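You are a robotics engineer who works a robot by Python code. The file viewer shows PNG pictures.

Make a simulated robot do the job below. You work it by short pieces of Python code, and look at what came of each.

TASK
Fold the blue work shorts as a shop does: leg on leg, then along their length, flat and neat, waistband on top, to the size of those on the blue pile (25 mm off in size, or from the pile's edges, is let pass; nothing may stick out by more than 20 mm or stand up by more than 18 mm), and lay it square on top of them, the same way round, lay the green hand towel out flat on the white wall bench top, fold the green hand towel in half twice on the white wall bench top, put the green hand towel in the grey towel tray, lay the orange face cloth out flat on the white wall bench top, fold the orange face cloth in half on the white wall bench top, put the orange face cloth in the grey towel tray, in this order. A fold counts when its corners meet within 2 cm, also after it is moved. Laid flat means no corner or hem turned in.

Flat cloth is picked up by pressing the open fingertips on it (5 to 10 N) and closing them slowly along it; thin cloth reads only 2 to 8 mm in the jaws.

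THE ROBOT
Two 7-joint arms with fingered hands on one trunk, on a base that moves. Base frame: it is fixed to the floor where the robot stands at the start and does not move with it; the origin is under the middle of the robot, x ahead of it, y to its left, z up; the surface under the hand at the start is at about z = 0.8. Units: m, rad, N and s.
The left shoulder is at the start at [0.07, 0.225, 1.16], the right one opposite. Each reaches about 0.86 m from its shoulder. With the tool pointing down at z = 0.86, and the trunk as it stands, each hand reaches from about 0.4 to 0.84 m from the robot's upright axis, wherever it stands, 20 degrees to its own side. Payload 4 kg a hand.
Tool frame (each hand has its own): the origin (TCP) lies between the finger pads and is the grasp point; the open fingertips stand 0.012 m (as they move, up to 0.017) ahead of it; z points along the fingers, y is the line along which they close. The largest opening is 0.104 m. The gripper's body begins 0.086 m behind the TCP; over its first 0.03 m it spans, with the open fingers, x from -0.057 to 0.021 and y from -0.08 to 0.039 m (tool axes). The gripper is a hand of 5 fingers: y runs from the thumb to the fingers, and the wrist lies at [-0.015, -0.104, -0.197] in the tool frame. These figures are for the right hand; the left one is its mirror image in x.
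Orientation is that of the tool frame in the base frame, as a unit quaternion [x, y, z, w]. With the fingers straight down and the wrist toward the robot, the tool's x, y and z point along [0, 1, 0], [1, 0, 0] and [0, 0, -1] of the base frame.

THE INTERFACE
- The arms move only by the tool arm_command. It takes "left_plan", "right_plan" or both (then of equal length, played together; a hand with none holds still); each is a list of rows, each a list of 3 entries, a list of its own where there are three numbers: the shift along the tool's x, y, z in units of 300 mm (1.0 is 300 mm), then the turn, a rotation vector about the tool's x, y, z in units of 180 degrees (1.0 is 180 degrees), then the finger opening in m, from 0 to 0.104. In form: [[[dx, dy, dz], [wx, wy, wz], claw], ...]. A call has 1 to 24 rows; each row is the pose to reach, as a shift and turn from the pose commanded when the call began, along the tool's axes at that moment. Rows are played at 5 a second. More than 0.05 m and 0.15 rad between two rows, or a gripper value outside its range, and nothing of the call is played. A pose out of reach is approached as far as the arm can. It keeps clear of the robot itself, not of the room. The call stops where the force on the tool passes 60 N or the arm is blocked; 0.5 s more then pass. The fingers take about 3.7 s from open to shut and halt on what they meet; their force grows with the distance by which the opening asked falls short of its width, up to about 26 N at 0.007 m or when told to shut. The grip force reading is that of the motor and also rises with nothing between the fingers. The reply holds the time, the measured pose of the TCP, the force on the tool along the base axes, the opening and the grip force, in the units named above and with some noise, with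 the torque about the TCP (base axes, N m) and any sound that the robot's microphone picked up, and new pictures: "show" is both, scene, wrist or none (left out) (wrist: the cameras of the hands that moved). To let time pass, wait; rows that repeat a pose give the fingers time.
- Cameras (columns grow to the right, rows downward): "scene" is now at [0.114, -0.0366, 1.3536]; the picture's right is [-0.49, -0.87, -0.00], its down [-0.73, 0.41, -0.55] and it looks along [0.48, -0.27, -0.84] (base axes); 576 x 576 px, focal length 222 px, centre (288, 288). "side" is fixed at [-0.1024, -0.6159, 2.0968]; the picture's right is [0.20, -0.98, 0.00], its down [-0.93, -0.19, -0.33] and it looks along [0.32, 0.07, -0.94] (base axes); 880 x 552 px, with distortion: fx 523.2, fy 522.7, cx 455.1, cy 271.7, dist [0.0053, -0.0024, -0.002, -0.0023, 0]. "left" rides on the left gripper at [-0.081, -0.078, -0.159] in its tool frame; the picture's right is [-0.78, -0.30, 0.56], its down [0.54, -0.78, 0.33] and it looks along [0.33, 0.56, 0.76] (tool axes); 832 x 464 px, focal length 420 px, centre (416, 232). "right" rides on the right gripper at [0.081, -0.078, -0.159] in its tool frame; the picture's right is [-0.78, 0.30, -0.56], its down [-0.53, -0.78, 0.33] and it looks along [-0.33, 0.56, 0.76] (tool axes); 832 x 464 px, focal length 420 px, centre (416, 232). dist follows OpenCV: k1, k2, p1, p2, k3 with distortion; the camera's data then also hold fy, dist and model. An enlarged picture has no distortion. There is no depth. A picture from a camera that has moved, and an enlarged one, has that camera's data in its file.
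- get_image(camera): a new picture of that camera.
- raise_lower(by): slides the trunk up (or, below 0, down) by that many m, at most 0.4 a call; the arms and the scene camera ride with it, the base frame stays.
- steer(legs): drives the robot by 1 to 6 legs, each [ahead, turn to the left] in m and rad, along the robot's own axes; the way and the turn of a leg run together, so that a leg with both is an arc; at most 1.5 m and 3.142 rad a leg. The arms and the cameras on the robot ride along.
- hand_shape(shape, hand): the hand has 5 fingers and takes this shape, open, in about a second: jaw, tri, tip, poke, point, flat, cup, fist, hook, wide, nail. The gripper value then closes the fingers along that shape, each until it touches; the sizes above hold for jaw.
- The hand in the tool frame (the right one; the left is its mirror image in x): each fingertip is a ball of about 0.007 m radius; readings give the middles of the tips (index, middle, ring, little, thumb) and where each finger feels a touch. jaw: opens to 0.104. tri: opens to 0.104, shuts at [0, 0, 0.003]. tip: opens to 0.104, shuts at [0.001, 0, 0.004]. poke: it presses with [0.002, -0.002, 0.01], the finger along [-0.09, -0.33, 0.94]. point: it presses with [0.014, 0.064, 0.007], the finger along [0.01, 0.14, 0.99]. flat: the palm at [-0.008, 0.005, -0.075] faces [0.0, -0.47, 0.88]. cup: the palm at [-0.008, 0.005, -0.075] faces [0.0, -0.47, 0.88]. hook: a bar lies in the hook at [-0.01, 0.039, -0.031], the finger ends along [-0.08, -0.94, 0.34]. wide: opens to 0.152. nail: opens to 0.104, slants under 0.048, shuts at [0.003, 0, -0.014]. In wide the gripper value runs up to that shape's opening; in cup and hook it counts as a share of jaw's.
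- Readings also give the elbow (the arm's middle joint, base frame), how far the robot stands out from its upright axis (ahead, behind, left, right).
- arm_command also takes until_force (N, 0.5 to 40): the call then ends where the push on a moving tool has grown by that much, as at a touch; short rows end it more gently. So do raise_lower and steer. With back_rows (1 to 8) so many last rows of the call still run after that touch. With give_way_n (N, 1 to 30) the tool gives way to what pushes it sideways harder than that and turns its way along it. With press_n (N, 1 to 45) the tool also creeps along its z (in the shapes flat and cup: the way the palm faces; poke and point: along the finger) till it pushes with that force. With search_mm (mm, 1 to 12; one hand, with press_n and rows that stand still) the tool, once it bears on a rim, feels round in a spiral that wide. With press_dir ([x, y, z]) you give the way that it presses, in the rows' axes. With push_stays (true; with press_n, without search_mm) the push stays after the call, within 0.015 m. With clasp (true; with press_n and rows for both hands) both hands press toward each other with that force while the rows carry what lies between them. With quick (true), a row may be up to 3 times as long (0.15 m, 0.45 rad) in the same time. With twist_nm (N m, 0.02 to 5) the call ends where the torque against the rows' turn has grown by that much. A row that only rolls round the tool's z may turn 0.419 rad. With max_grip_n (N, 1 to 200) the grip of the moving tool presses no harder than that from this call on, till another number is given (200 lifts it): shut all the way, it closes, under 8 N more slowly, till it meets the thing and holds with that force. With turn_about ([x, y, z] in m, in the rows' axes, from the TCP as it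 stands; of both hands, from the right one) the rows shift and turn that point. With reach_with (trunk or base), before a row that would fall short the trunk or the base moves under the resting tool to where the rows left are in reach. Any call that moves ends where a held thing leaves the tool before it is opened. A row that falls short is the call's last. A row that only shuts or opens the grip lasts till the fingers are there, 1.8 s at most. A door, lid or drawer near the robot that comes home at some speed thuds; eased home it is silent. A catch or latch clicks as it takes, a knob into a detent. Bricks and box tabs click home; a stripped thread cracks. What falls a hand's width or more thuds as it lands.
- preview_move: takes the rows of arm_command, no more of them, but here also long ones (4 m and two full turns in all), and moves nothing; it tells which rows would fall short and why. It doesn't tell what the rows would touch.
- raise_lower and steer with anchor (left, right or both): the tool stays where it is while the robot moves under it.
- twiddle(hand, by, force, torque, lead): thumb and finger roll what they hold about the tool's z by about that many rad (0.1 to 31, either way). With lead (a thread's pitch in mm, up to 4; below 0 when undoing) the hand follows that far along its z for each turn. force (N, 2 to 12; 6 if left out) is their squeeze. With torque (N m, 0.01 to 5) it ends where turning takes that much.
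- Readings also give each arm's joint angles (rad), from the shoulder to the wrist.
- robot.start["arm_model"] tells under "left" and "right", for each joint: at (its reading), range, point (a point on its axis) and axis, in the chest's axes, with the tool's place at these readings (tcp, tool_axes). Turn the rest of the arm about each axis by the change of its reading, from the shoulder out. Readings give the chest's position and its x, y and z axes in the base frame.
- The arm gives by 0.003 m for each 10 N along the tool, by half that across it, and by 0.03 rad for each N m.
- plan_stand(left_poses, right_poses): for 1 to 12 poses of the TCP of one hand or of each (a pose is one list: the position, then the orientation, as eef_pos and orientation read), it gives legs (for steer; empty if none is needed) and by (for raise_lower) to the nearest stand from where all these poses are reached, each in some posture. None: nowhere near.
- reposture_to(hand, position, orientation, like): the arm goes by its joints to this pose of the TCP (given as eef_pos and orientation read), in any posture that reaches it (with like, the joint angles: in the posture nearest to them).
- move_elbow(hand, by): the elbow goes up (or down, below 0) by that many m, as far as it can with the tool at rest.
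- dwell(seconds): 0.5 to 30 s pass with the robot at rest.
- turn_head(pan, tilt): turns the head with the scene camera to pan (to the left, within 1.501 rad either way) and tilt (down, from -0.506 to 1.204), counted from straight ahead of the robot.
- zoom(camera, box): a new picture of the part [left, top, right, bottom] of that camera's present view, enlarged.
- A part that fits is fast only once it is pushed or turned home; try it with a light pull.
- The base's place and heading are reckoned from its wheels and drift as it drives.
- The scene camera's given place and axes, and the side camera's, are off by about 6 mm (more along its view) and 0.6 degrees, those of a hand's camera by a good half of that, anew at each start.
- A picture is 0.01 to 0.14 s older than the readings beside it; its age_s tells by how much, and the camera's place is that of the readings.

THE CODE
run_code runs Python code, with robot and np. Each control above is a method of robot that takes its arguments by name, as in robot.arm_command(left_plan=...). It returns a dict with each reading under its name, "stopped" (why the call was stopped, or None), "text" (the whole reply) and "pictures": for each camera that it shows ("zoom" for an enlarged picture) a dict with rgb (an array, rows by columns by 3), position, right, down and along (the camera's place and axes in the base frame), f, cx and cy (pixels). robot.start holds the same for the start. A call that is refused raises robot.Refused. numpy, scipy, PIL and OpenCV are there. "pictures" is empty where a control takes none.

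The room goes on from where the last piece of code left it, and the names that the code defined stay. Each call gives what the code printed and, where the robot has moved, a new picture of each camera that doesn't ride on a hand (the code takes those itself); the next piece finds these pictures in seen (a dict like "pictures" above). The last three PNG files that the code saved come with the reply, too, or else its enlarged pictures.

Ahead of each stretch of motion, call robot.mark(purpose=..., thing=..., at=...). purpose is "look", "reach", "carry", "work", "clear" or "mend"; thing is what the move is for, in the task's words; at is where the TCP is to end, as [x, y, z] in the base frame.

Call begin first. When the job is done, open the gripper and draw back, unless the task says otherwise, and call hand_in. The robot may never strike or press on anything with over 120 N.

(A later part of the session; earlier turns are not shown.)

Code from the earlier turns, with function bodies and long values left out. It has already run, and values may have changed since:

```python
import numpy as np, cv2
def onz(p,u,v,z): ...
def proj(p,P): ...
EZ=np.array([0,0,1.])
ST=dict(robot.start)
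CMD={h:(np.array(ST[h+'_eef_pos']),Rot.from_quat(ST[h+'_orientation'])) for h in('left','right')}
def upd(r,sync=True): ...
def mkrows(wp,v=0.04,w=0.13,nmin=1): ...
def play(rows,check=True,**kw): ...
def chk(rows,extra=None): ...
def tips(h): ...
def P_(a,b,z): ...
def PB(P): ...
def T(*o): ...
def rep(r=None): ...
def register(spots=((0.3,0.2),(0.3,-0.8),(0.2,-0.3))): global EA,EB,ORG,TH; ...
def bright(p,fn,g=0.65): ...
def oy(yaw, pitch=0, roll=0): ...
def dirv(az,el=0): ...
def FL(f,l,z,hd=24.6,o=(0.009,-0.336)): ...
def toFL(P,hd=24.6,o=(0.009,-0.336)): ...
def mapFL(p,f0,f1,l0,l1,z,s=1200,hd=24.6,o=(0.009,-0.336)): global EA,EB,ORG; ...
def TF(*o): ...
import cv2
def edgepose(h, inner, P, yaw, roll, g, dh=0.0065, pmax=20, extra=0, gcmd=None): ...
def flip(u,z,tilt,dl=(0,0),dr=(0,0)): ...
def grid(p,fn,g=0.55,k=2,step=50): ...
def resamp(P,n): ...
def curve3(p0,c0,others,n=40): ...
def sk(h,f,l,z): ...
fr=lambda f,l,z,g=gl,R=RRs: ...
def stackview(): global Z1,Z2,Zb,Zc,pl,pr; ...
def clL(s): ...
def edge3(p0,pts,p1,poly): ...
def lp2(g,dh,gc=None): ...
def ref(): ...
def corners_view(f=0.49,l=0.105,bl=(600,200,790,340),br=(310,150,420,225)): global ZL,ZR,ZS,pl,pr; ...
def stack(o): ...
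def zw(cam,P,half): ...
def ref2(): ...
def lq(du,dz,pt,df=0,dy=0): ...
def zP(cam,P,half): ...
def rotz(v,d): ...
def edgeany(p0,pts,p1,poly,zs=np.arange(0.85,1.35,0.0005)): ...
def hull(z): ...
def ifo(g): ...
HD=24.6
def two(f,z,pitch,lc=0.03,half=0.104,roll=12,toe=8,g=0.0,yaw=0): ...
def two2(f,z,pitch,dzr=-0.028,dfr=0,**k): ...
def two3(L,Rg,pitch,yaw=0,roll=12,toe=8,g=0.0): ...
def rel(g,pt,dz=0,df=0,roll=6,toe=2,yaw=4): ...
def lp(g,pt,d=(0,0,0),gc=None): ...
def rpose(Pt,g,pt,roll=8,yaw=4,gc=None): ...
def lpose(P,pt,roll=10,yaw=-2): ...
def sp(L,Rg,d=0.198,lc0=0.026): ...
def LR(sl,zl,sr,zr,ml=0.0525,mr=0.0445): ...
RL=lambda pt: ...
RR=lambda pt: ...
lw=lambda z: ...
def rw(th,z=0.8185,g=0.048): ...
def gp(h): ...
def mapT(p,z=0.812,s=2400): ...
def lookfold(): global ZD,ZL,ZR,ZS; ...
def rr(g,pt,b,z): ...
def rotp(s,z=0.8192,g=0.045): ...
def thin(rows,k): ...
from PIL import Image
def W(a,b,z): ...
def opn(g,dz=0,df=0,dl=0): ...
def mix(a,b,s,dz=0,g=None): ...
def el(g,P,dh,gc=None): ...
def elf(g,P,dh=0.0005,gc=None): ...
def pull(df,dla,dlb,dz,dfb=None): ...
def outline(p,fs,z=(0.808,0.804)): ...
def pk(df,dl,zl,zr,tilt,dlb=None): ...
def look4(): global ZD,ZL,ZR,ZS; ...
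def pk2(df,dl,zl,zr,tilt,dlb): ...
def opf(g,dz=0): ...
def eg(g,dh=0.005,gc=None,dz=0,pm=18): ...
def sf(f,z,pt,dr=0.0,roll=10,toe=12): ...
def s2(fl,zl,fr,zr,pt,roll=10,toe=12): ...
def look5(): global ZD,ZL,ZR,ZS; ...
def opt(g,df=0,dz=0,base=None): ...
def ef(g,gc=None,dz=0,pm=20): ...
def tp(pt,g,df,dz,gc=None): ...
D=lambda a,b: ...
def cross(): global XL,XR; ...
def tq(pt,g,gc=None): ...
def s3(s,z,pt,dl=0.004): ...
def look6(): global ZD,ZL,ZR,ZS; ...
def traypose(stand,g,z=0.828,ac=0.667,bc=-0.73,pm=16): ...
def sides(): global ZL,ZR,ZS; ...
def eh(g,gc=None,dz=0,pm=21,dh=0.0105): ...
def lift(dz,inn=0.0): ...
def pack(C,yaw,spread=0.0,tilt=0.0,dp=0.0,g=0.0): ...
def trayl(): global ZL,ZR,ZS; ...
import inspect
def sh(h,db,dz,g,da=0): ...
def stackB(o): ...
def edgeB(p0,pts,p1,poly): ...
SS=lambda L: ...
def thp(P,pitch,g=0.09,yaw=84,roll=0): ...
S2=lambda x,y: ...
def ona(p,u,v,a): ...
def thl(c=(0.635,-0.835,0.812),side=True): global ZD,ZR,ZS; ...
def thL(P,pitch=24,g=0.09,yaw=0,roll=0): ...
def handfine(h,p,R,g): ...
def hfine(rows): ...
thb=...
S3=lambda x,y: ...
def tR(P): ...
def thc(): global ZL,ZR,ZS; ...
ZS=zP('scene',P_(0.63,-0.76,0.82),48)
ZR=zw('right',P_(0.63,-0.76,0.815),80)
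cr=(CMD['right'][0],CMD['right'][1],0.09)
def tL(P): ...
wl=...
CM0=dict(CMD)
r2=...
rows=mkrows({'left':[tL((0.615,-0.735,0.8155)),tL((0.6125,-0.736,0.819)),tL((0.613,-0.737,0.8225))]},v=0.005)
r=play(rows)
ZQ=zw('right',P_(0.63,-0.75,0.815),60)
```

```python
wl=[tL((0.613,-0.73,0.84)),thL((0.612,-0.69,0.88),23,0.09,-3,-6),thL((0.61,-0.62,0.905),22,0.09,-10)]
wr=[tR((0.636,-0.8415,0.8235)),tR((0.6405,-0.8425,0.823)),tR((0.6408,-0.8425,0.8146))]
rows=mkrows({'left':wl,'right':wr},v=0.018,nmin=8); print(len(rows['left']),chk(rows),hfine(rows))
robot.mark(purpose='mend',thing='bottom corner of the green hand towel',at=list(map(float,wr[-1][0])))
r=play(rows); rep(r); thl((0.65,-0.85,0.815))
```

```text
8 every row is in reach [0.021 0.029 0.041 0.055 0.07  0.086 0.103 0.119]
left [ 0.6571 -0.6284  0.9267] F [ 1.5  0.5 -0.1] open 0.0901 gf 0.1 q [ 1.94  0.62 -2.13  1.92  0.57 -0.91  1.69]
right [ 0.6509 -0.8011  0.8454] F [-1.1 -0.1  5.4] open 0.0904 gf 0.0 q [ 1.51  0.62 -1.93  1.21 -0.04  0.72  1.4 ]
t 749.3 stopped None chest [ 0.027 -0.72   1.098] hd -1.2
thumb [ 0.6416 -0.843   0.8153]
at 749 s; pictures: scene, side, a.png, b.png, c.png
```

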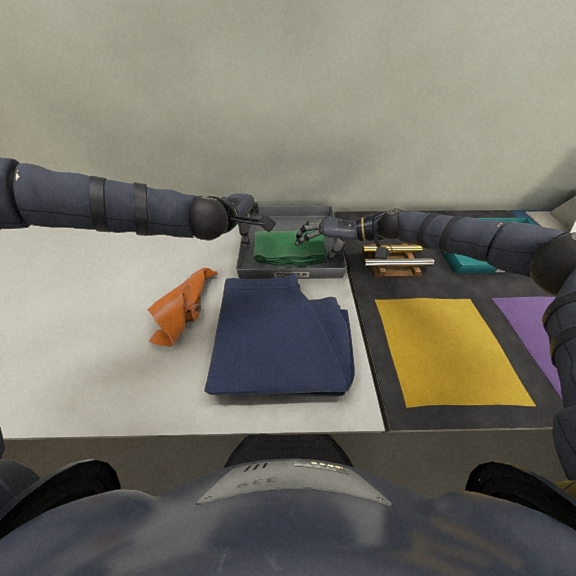

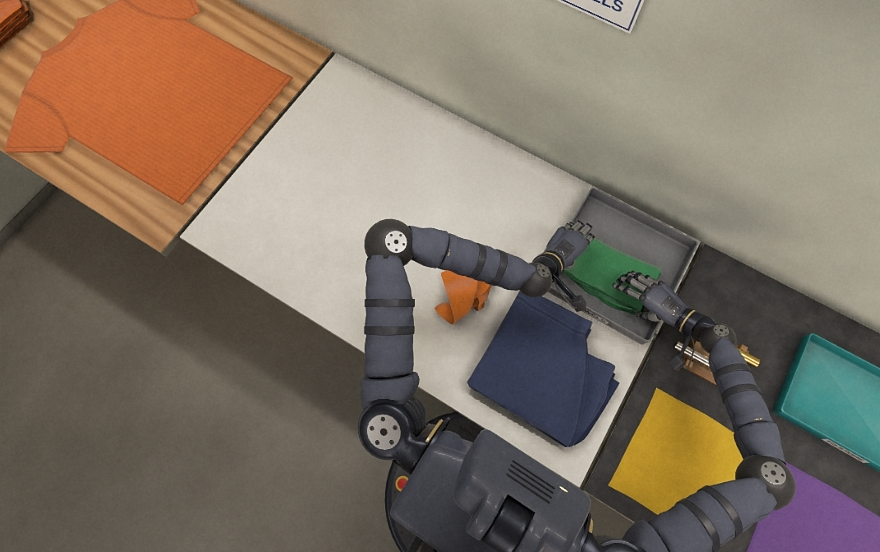

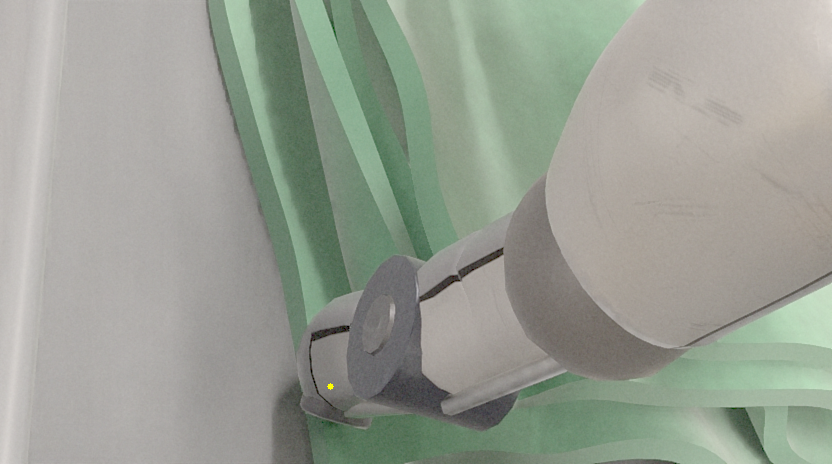

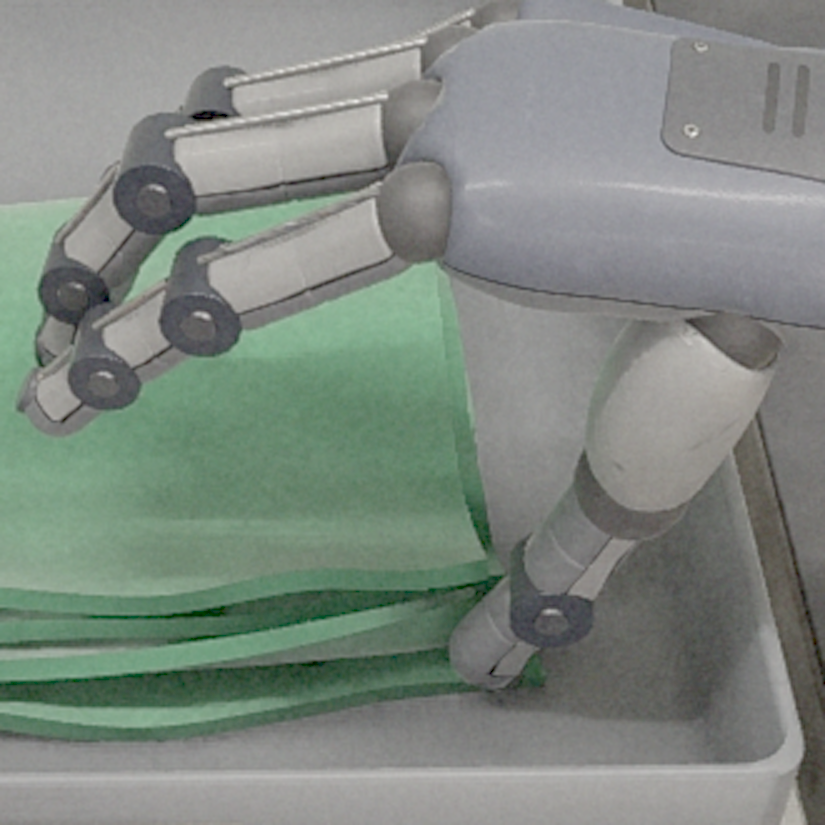

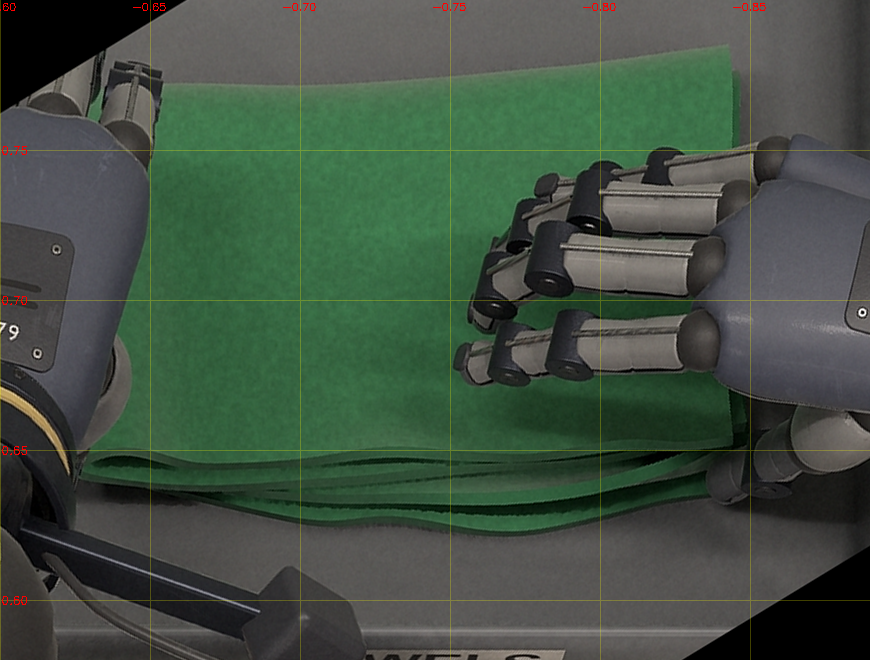

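```python
wr=[thp((0.6345,-0.8295,0.8146),32,yaw=55)]
rows=mkrows({'right':wr},v=0.006,w=0.06); print(len(rows['right']),chk(rows))
robot.mark(purpose='mend',thing='bottom corner of the green hand towel',at=list(map(float,wr[-1][0])))
r=play(rows); rep(r); thl((0.645,-0.84,0.815))
```

```text
7 every row is in reach
left [ 0.6576 -0.6286  0.9266] F [ 0.1  1.7 -0.3] open 0.0901 gf 0.1 q [ 1.95  0.62 -2.13  1.92  0.57 -0.91  1.69]
right [ 0.6602 -0.7955  0.845 ] F [ 1.  -2.3  3. ] open 0.0912 gf 0.1 q [ 1.51  0.72 -1.92  1.53  0.02  0.14  1.46]
t 751.1 stopped None chest [ 0.028 -0.72   1.098] hd -1.2
thumb [ 0.6346 -0.8295  0.8146]
at 751 s; pictures: scene, side, a.png, b.png, c.png
```

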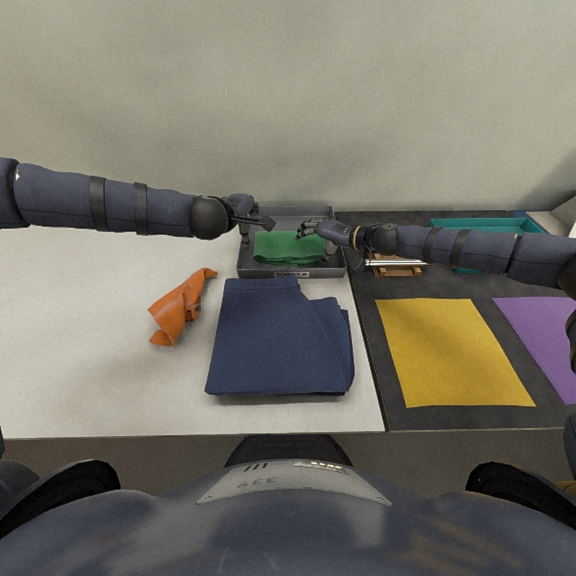

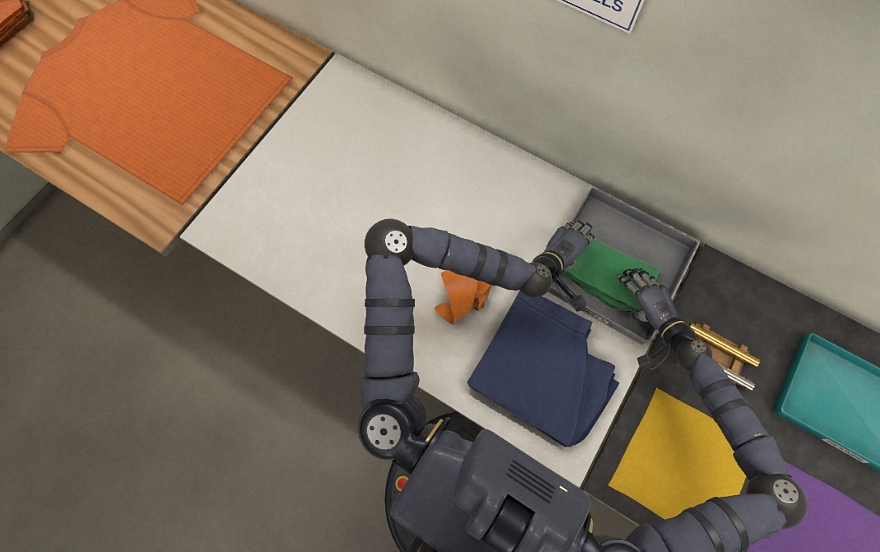

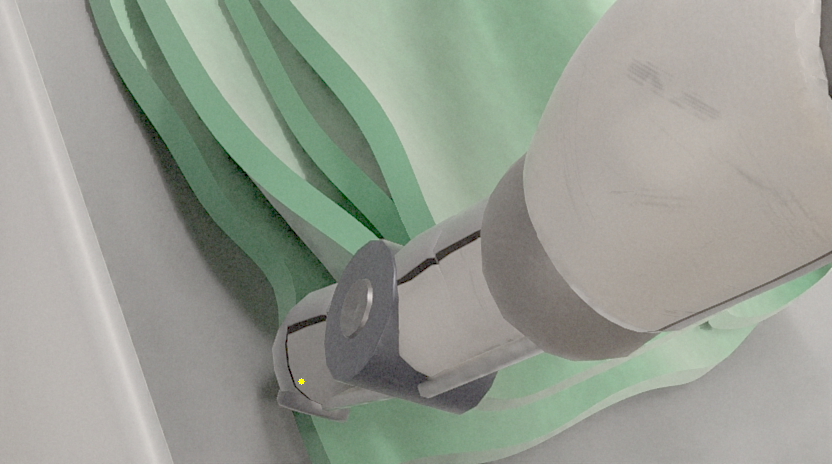

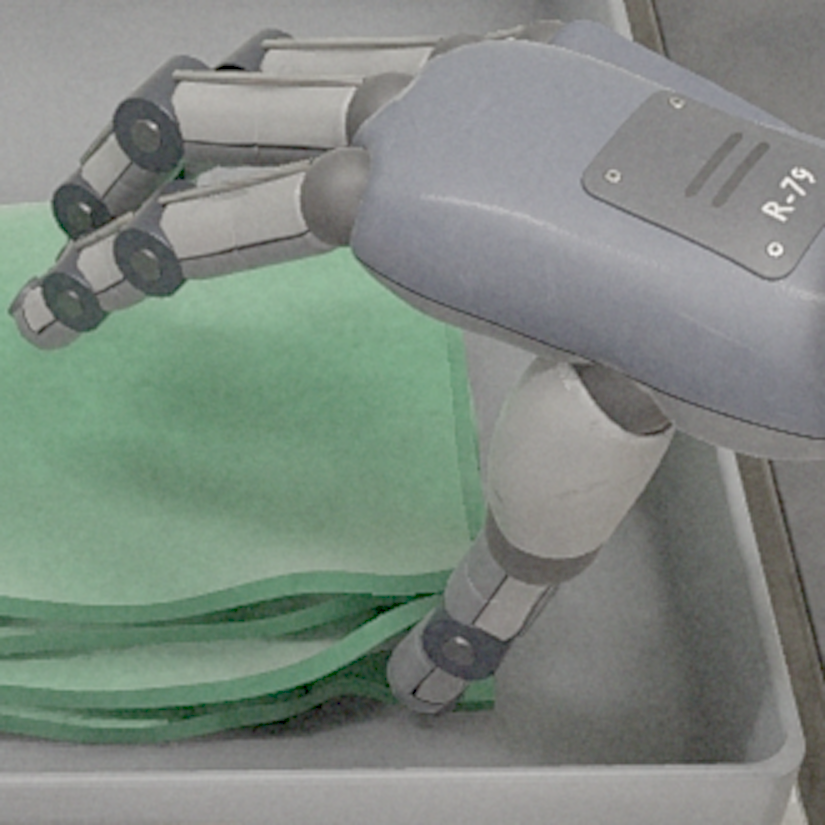

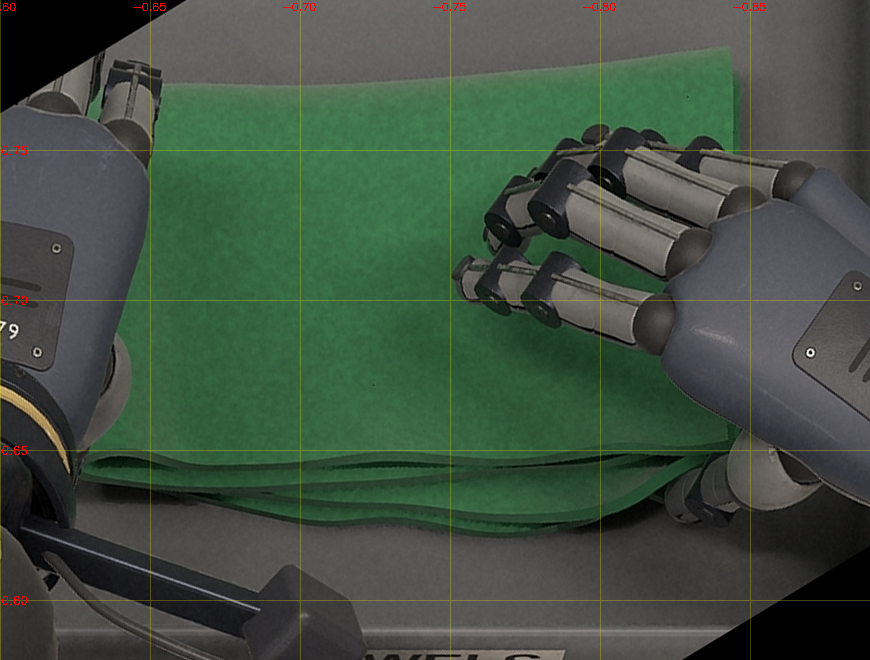

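```python
def tq(P,p=32,y=55): return thp(P,p,yaw=y)
wr=[tq((0.633,-0.8295,0.8205)),tq((0.626,-0.8305,0.8205),31),tq((0.616,-0.833,0.821),30,58),tq((0.613,-0.842,0.836),28,66),tq((0.630,-0.868,0.870),24,80)]
rows=mkrows({'right':wr},v=0.009); print(len(rows['right']),chk(rows))
robot.mark(purpose='clear',thing='green hand towel',at=list(map(float,wr[-1][0])))
r=play(rows); rep(r); thl((0.635,-0.845,0.815))
```

```text
9 every row is in reach
left [ 0.6577 -0.6287  0.9265] F [-0.3  1.5 -0.1] open 0.0901 gf 0.1 q [ 1.95  0.62 -2.13  1.92  0.57 -0.91  1.69]
right [ 0.6382 -0.8219  0.8932] F [-0.1  1.7 -0.6] open 0.0908 gf 0.1 q [ 1.76  0.62 -2.13  1.29 -0.07  0.77  1.54]
t 753.4 stopped None chest [ 0.028 -0.72   1.098] hd -1.2
thumb [ 0.6296 -0.8683  0.8688]
at 753 s; pictures: scene, side, a.png, b.png, c.png
```

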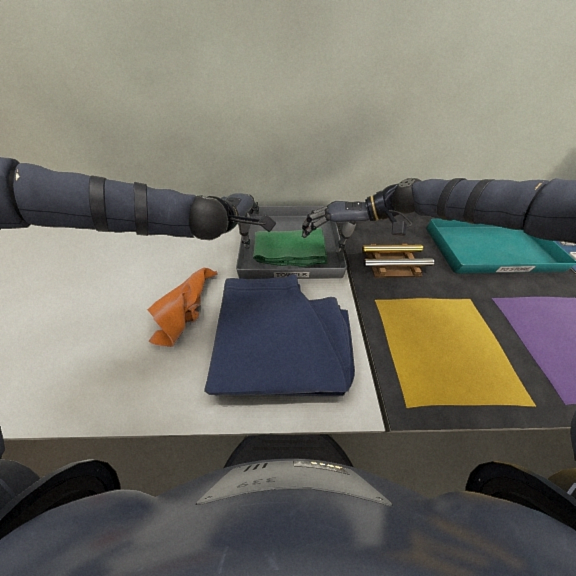

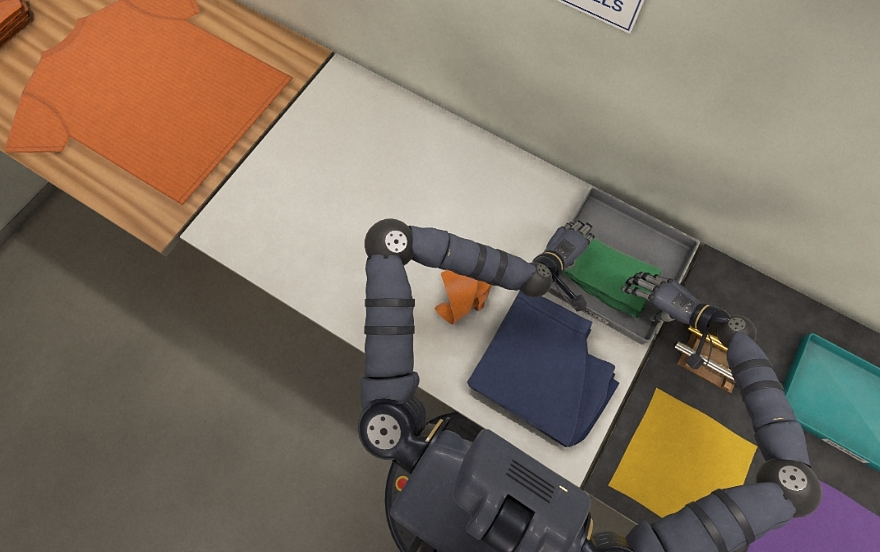

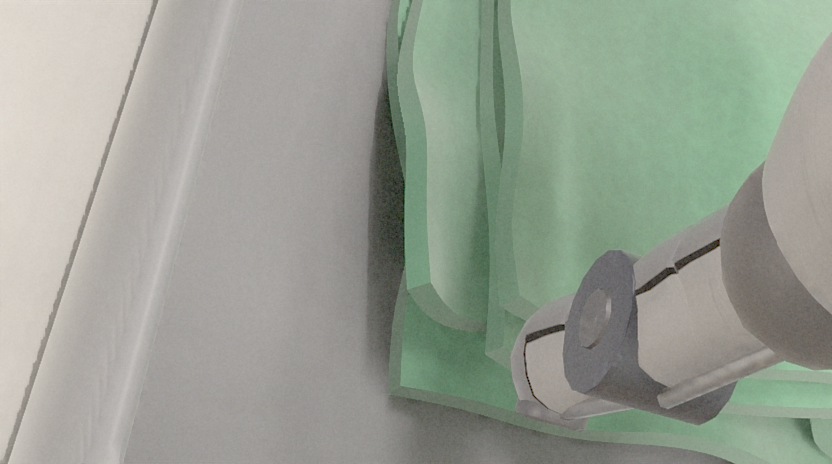

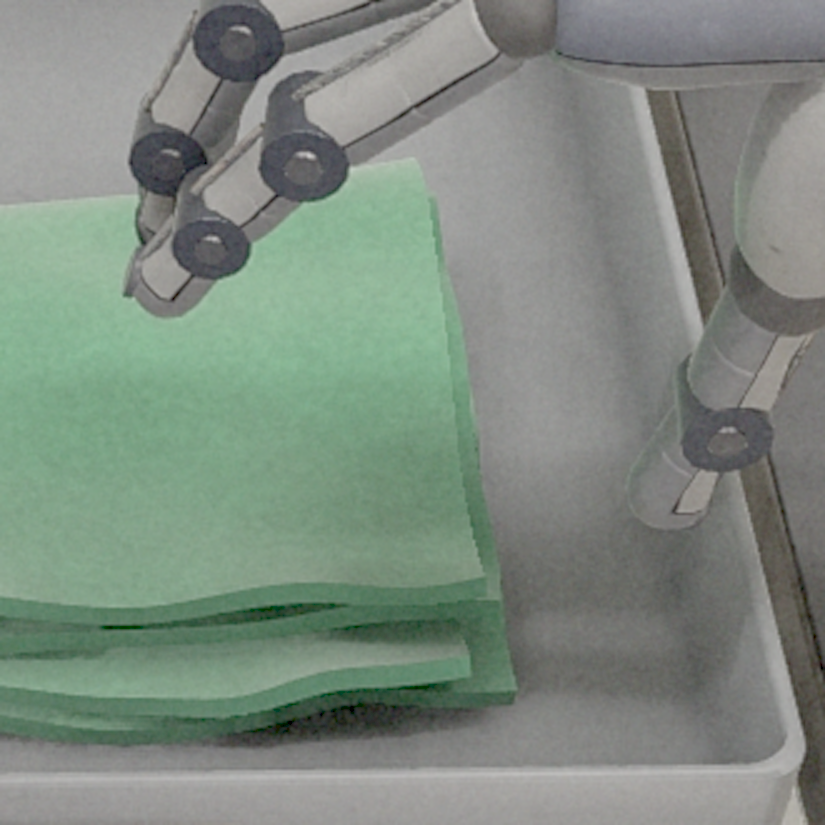

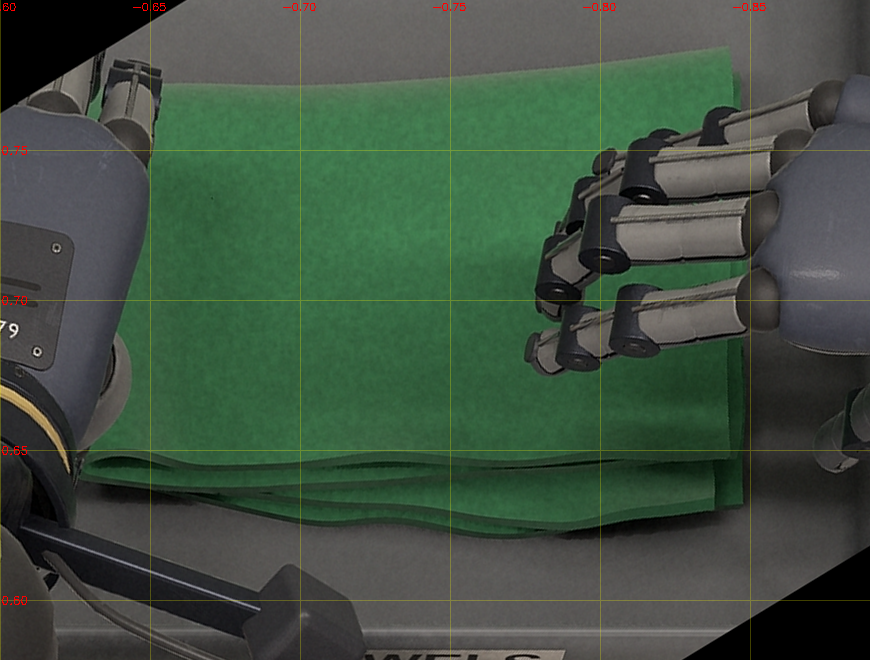

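```python
K={}
for nm,(r_,s_) in dict(Ao=((395,391),(515,697)),Ai=((418,288),(470,667)),Bi=((492,352),(501,608)),Bo=((508,302),(484,586))).items():
    print(nm,end=' '); K[nm]=T((ZR,*r_),(ZS,*S2(*s_)))
ks=list(K); print({a+'-'+b:(round(float(np.linalg.norm((K[a]-K[b])[:2]))*1000,1),round(float(np.linalg.norm((K[a]-K[b])))*1000,1)) for i,a in enumerate(ks) for b in ks[i+1:]})
```

```text
Ao [ 0.6349 -0.8483  0.8055] [0.0015 0.0015]
Ai [ 0.6302 -0.8368  0.8192] [0.0015 0.0015]
Bi [ 0.6453 -0.845   0.8203] [0.0012 0.0012]
Bo [ 0.6429 -0.8401  0.8288] [0.0011 0.0011]
{'Ao-Ai': (12.4, 18.5), 'Ao-Bi': (10.9, 18.4), 'Ao-Bo': (11.4, 25.9), 'Ai-Bi': (17.2, 17.2), 'Ai-Bo': (13.1, 16.3), 'Bi-Bo': (5.4, 10.0)}
at 753 s; pictures: none, as the robot has not moved
```

```python
O1=zP('scene',P_(0.49,-0.44,0.82),50); bright(O1,'/tmp/a.png',0.7)
O2=zP('side',P_(0.49,-0.44,0.82),50); bright(O2,'/tmp/b.png',0.7)
print(ST['stands out'],ST['trunk travel left (down, up)'],PB(ST['left_elbow']),PB(ST['right_elbow']))
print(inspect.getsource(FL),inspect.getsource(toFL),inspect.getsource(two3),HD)
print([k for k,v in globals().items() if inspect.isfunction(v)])
```

```text
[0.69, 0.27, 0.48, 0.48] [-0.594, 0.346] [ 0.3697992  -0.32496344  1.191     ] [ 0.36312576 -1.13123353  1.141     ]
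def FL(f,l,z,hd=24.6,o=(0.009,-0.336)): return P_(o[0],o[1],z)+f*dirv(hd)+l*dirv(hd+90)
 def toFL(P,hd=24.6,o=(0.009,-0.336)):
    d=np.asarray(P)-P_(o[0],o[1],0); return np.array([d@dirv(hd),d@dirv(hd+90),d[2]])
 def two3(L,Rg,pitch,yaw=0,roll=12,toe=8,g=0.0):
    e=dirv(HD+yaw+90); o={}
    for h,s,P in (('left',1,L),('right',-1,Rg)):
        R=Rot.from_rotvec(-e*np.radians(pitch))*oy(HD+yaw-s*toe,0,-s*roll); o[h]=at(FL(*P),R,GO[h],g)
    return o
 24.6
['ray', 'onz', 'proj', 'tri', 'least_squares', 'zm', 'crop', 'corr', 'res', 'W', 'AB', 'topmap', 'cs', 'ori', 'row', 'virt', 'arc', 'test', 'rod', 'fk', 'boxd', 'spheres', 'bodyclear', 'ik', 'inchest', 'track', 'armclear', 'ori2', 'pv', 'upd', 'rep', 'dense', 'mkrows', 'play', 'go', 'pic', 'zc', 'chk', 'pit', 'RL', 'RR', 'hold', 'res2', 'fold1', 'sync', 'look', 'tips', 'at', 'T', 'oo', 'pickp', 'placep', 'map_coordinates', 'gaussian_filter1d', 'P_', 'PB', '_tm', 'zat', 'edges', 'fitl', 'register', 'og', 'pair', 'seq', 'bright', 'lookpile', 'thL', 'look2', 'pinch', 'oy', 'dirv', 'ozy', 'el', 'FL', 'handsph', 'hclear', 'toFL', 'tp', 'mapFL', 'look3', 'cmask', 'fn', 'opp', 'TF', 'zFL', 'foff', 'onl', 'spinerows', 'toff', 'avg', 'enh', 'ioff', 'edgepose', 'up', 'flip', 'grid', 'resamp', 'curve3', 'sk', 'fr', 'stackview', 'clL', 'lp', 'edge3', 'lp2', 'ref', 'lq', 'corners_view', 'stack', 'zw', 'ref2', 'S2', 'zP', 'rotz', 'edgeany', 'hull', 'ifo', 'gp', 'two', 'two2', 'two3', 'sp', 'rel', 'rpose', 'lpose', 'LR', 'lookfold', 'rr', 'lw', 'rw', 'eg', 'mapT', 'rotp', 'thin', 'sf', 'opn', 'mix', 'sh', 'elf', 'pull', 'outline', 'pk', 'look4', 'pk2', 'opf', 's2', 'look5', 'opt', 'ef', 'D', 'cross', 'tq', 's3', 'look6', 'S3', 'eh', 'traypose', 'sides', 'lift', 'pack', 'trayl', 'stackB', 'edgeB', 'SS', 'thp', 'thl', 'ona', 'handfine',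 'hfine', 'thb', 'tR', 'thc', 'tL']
at 753 s; pictures: a.png, b.png
```

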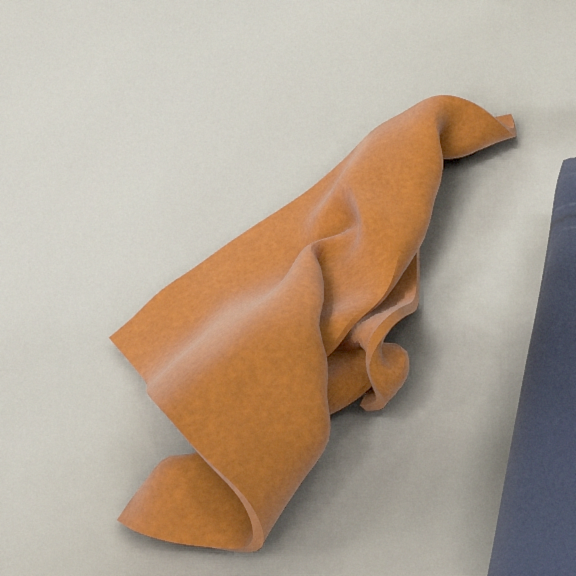

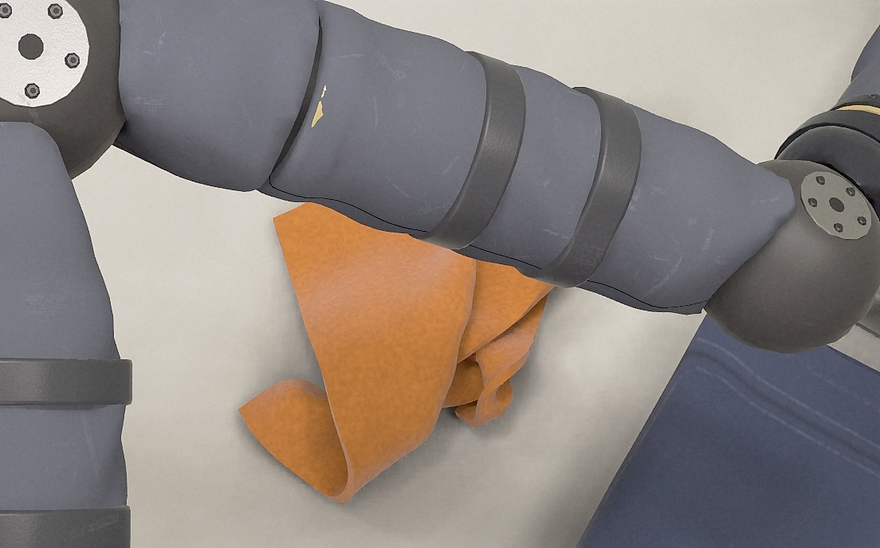

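```python
c0=(*CMD['right'],0.09); e=(P_(0.50,-1.02,0.965),oy(45,25,0),0.05)
rows=mkrows({'right':[mix(c0,e,0.3,dz=0.025,g=0.08),e]},v=0.03); print(len(rows['right']),chk(rows))
robot.mark(purpose='clear',thing='green hand towel',at=list(map(float,e[0])))
r=play(rows)
robot.mark(purpose='reach',thing='orange face cloth',at=list(map(float,P_(0.40,-0.21,0.99))))
r=robot.raise_lower(by=0.062); upd(r); print(r['stopped'])
r=robot.steer(legs=[[0,np.radians(46)]]); upd(r); rep(r); print(ST['robot x, y, heading'])
```

```text
9 every row is in reach
None
left [ 0.4039 -0.2064  0.9889] F [-1.2  0.8 -0.3] open 0.0901 gf 0.0 q [ 1.95  0.62 -2.13  1.92  0.57 -0.91  1.69]
right [ 0.5727 -0.5926  1.0268] F [-1.5 -0.  -0.2] open 0.0498 gf 0.1 q [ 2.31  1.6  -2.29  2.08 -1.07  0.6   2.55]
t 759.8 stopped None chest [ 0.028 -0.719  1.16 ] hd 44.3
[-0.2228, -0.6754, 0.406]
at 760 s; pictures: scene, side
```

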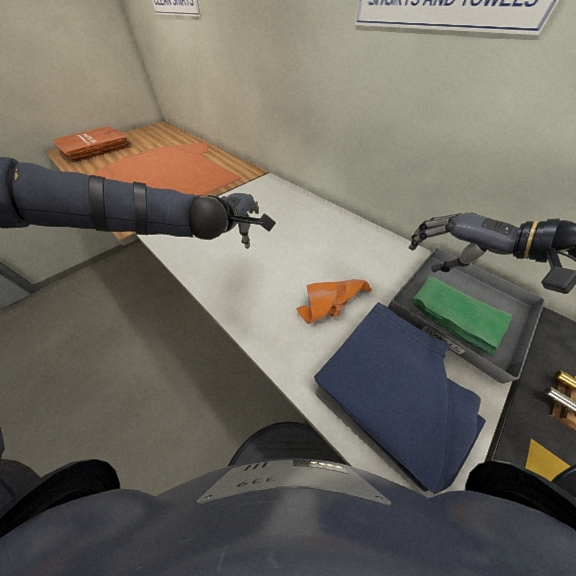

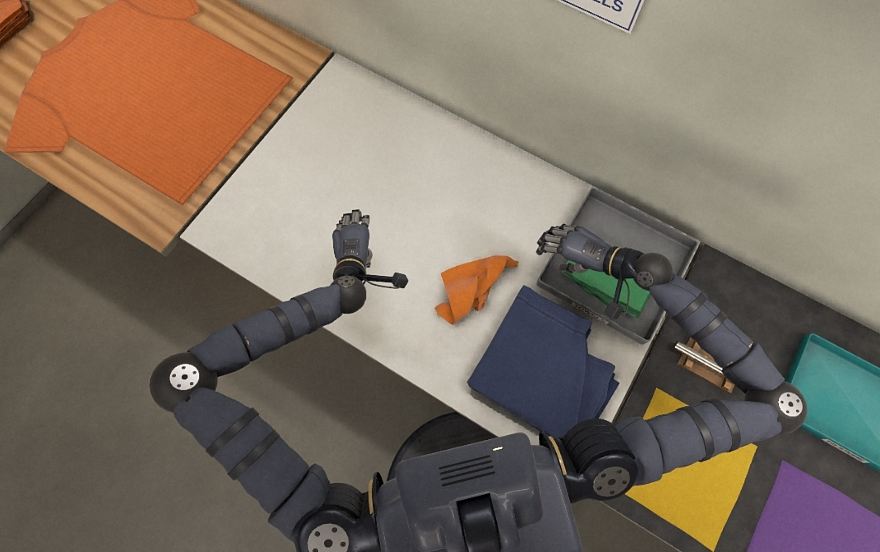

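```python
register(spots=((0.3,0.2),(0.25,-0.25),(0.6,0.3),(0.45,-0.9)))
rep(); bp=PB(np.r_[ST['robot x, y, heading'][:2],0]); print(bp)
O1=zP('scene',P_(0.49,-0.44,0.82),50); bright(O1,'/tmp/a.png',0.7)
O2=zP('side',P_(0.49,-0.44,0.82),50); bright(O2,'/tmp/b.png',0.7)
O3=zw('right',P_(0.51,-0.45,0.82),170); O4=zw('left',P_(0.49,-0.44,0.82),170); bright({'rgb':np.vstack([O4['rgb'],O3['rgb']])},'/tmp/c.png',0.7)
```

```text
reg [-0.0002 -0.003   0.0002] {'F': 149, 'L': 54, 'R': 25} 0.0002
left [ 0.404  -0.2035  0.9889] F [-1.2  0.8 -0.3] open 0.0901 gf 0.0 q [ 1.95  0.62 -2.13  1.92  0.57 -0.91  1.69]
right [ 0.5728 -0.5897  1.0268] F [-1.5 -0.  -0.2] open 0.0498 gf 0.1 q [ 2.31  1.6  -2.29  2.08 -1.07  0.6   2.55]
t 759.8 stopped None chest [ 0.028 -0.717  1.16 ] hd 44.3
[ 0.02606178 -0.71413965  0.        ]
at 760 s; pictures: a.png, b.png, c.png
```

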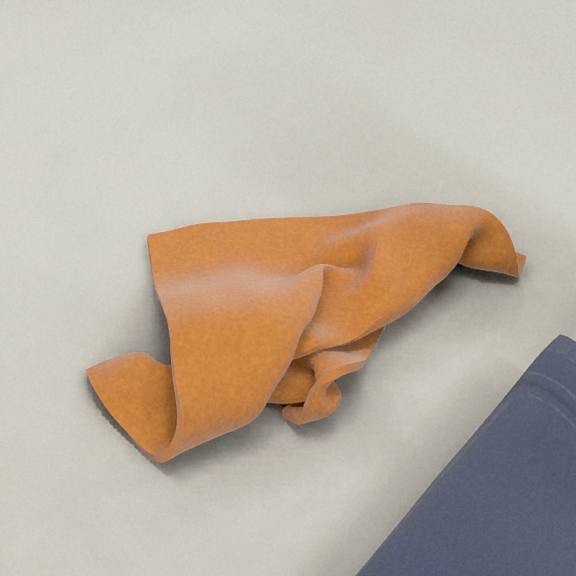

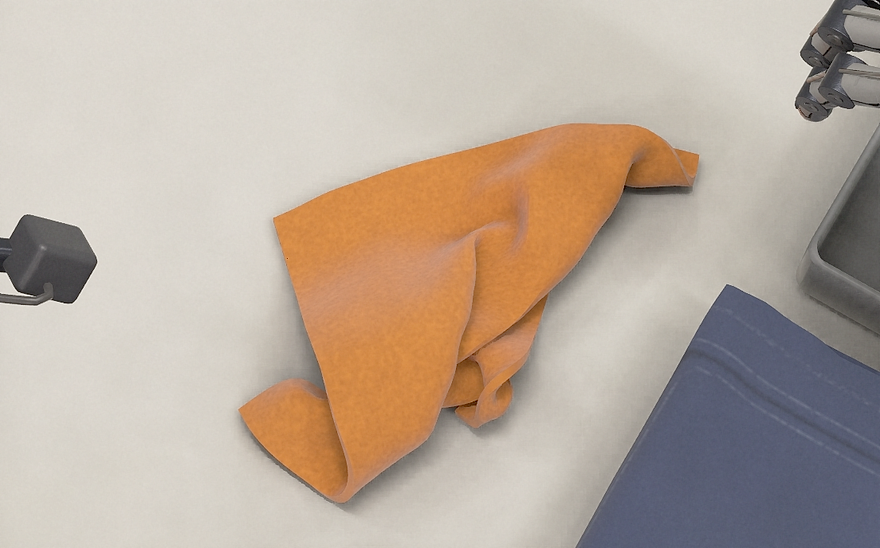

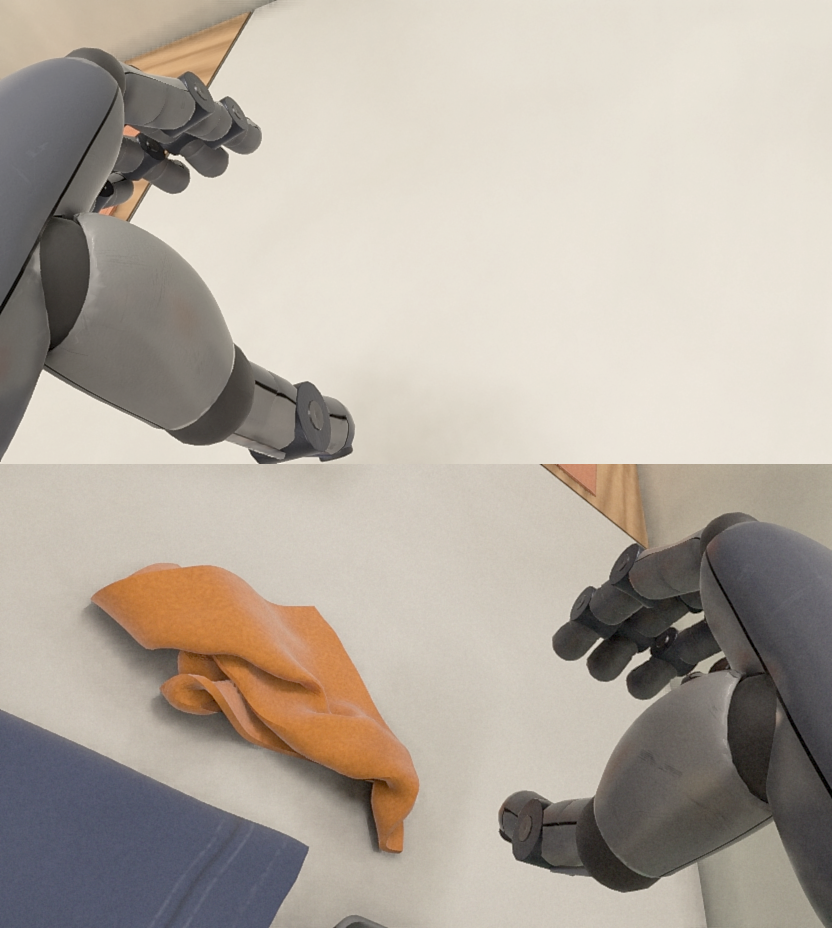

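```python
HD=44.3; BO=(0.026,-0.715)
def FL(f,l,z): return P_(BO[0],BO[1],z)+f*dirv(HD)+l*dirv(HD+90)
def toFL(P):
    d=np.asarray(P)-P_(BO[0],BO[1],0); return np.array([d@dirv(HD),d@dirv(HD+90),d[2]])
print('C1');C1=TF((O1,149,235),(O2,275,218),(O3,315,606-464))
print('C2');TF((O1,86,370),(O2,239,409))
print('C4');TF((O1,526,257),(O2,699,155),(O3,402,850-464))
print('fold');TF((O1,160,462),(O2,343,502),(O3,92,599-464))
for q in [(200,224),(300,217),(350,213)]: print('edge14',toFL(onz(O1,*q,0.803)).round(3))
for q in [(153,275),(165,315)]: print('edge12',toFL(onz(O1,*q,0.803)).round(3))
print(toFL(onz(O1,149,235,0.803)).round(4),toFL(onz(O2,275,218,0.803)).round(4))
```

```text
C1
[ 0.5771 -0.0579  0.8042] [0.0021 0.0014 0.0034]
C2
[ 0.4881 -0.0209  0.8005] [0. 0.]
C4
[ 0.5607 -0.2633  0.806 ] [0.0023 0.0008 0.0024]
fold
[ 0.4345 -0.0569  0.8054] [0.0024 0.0025 0.0042]
edge14 [ 0.583 -0.086  0.803]
edge14 [ 0.588 -0.143  0.803]
edge14 [ 0.591 -0.172  0.803]
edge12 [ 0.548 -0.058  0.803]
edge12 [ 0.521 -0.063  0.803]
[ 0.5754 -0.0575  0.803 ] [ 0.5761 -0.0578  0.803 ]
at 760 s; pictures: none, as the robot has not moved
```

```python
def mapF(p,f0,f1,l0,l1,z,s=1200): return mapFL(p,f0,f1,l0,l1,z,s,hd=HD,o=BO)
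PINL=FL(0.566,-0.099,0.8115); YL=HD-103
def e1(g,dz=0,gc=None,pm=18): return edgepose('left','f',PINL+EZ*dz,YL,0,g,dh=0.003,pmax=pm,gcmd=gc)
c0=(*CMD['left'],0.09); wp=[mix(c0,e1(0.05,0.03),0.6,dz=0.02,g=0.06),e1(0.05,0.03),e1(0.05,0.010)]
rows=mkrows({'left':wp},v=0.03); print(len(rows['left']),chk(rows,{'left':[e1(0.05),e1(0.0)]}))
cr=(*CMD['right'],0.05); print(hfine({'left':rows['left'],'right':[cr]*len(rows['left'])}))
print(robot.start['arm_model']['left'])
```

```text
14 every row is in reach
[0.277 0.279 0.282 0.286 0.278 0.263 0.25  0.238 0.224 0.212 0.205 0.202
 0.201 0.211]
{'at': [1.74044, -0.03735, -1.19607, 1.18106, 0.97738, -1.71322, 1.08402], 'range': [[-1.15192, 2.96706], [-0.40143, 2.56563], [-2.56563, 2.56563], [0.03491, 2.51327], [-2.86234, 2.86234], [-2.00713, 2.00713], [-3.00197, 3.00197]], 'point': [[0.0698, 0.1553, 0.0], [0.0698, 0.2253, 0.0], [0.1673, 0.2216, 0.0168], [0.3929, 0.1944, 0.0629], [0.4402, 0.114, 0.1023], [0.5003, -0.0703, 0.185], [0.5334, -0.0703, 0.1411]], 'axis': [[0.0, -1.0, 0.0002], [-0.169, 0.0002, 0.9856], [-0.9849, 0.0373, -0.1689], [0.1438, -0.366, -0.9194], [-0.2852, 0.8744, -0.3926], [-0.7052, -0.4689, -0.5319], [-0.6021, -0.0002, 0.7984]], 'slides': [False, False, False, False, False, False, False], 'tcp': [0.6048, -0.0853, -0.0122], 'tool_axes': [[-0.0011, 1.0, -0.0005], [1.0, 0.0011, 0.0003], [0.0003, -0.0005, -1.0]]}
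at 760 s; pictures: scene, side
```

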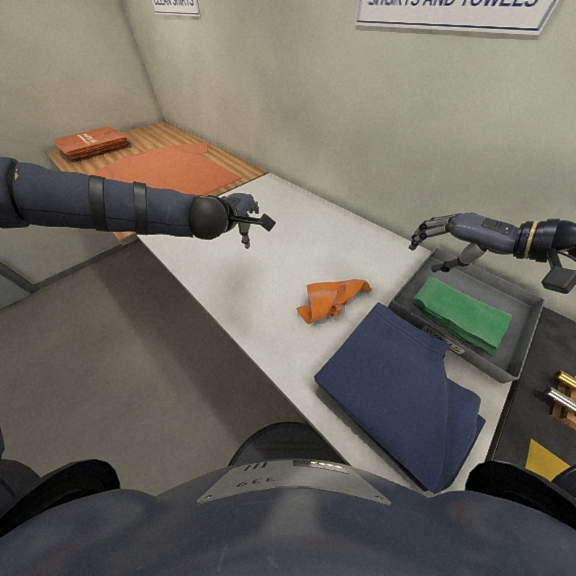

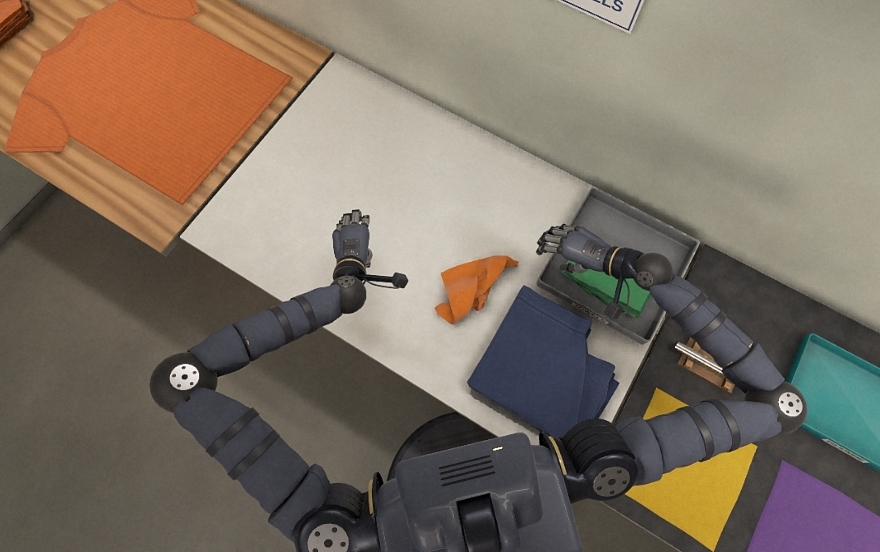

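```python
robot.mark(purpose='reach',thing='orange face cloth',at=list(map(float,e1(0.05)[0])))
r=play(rows); rep(r)
def tl(h,half=110,fn='/tmp/a.png',zf=0.803):
    t=tips(h); print(h,np.array([toFL(x) for x in t]).round(4).tolist())
    Z=zw(h,(t[0]+t[4])/2,half); im=np.clip((Z['rgb']/255.)**0.7*255,0,255).astype(np.uint8).copy()
    for k in (0,1,2,4):
        u,v=proj(Z,np.r_[t[k][:2],zf]); cv2.circle(im,(int(u),int(v)),3,(0,0,255),-1)
    if fn: Image.fromarray(im).save(fn)
    return Z,im
ZL,_=tl('left')
```

```text
left [ 0.4742 -0.3693  0.8229] F [-0.4  1.   0.5] open 0.0498 gf 0.1 q [ 1.67  0.01 -2.39  1.   -0.05  0.8   1.5 ]
right [ 0.5729 -0.5896  1.0269] F [-0.1  0.8  0.9] open 0.0498 gf 0.2 q [ 2.31  1.6  -2.29  2.08 -1.07  0.6   2.55]
t 763.1 stopped None chest [ 0.028 -0.717  1.16 ] hd 44.3
left [[0.5488, -0.096, 0.8207], [0.5655, -0.1006, 0.8208], [0.5815, -0.1035, 0.8252], [0.597, -0.1087, 0.837], [0.5698, -0.0346, 0.8176]]
at 763 s; pictures: scene, side, a.png
```

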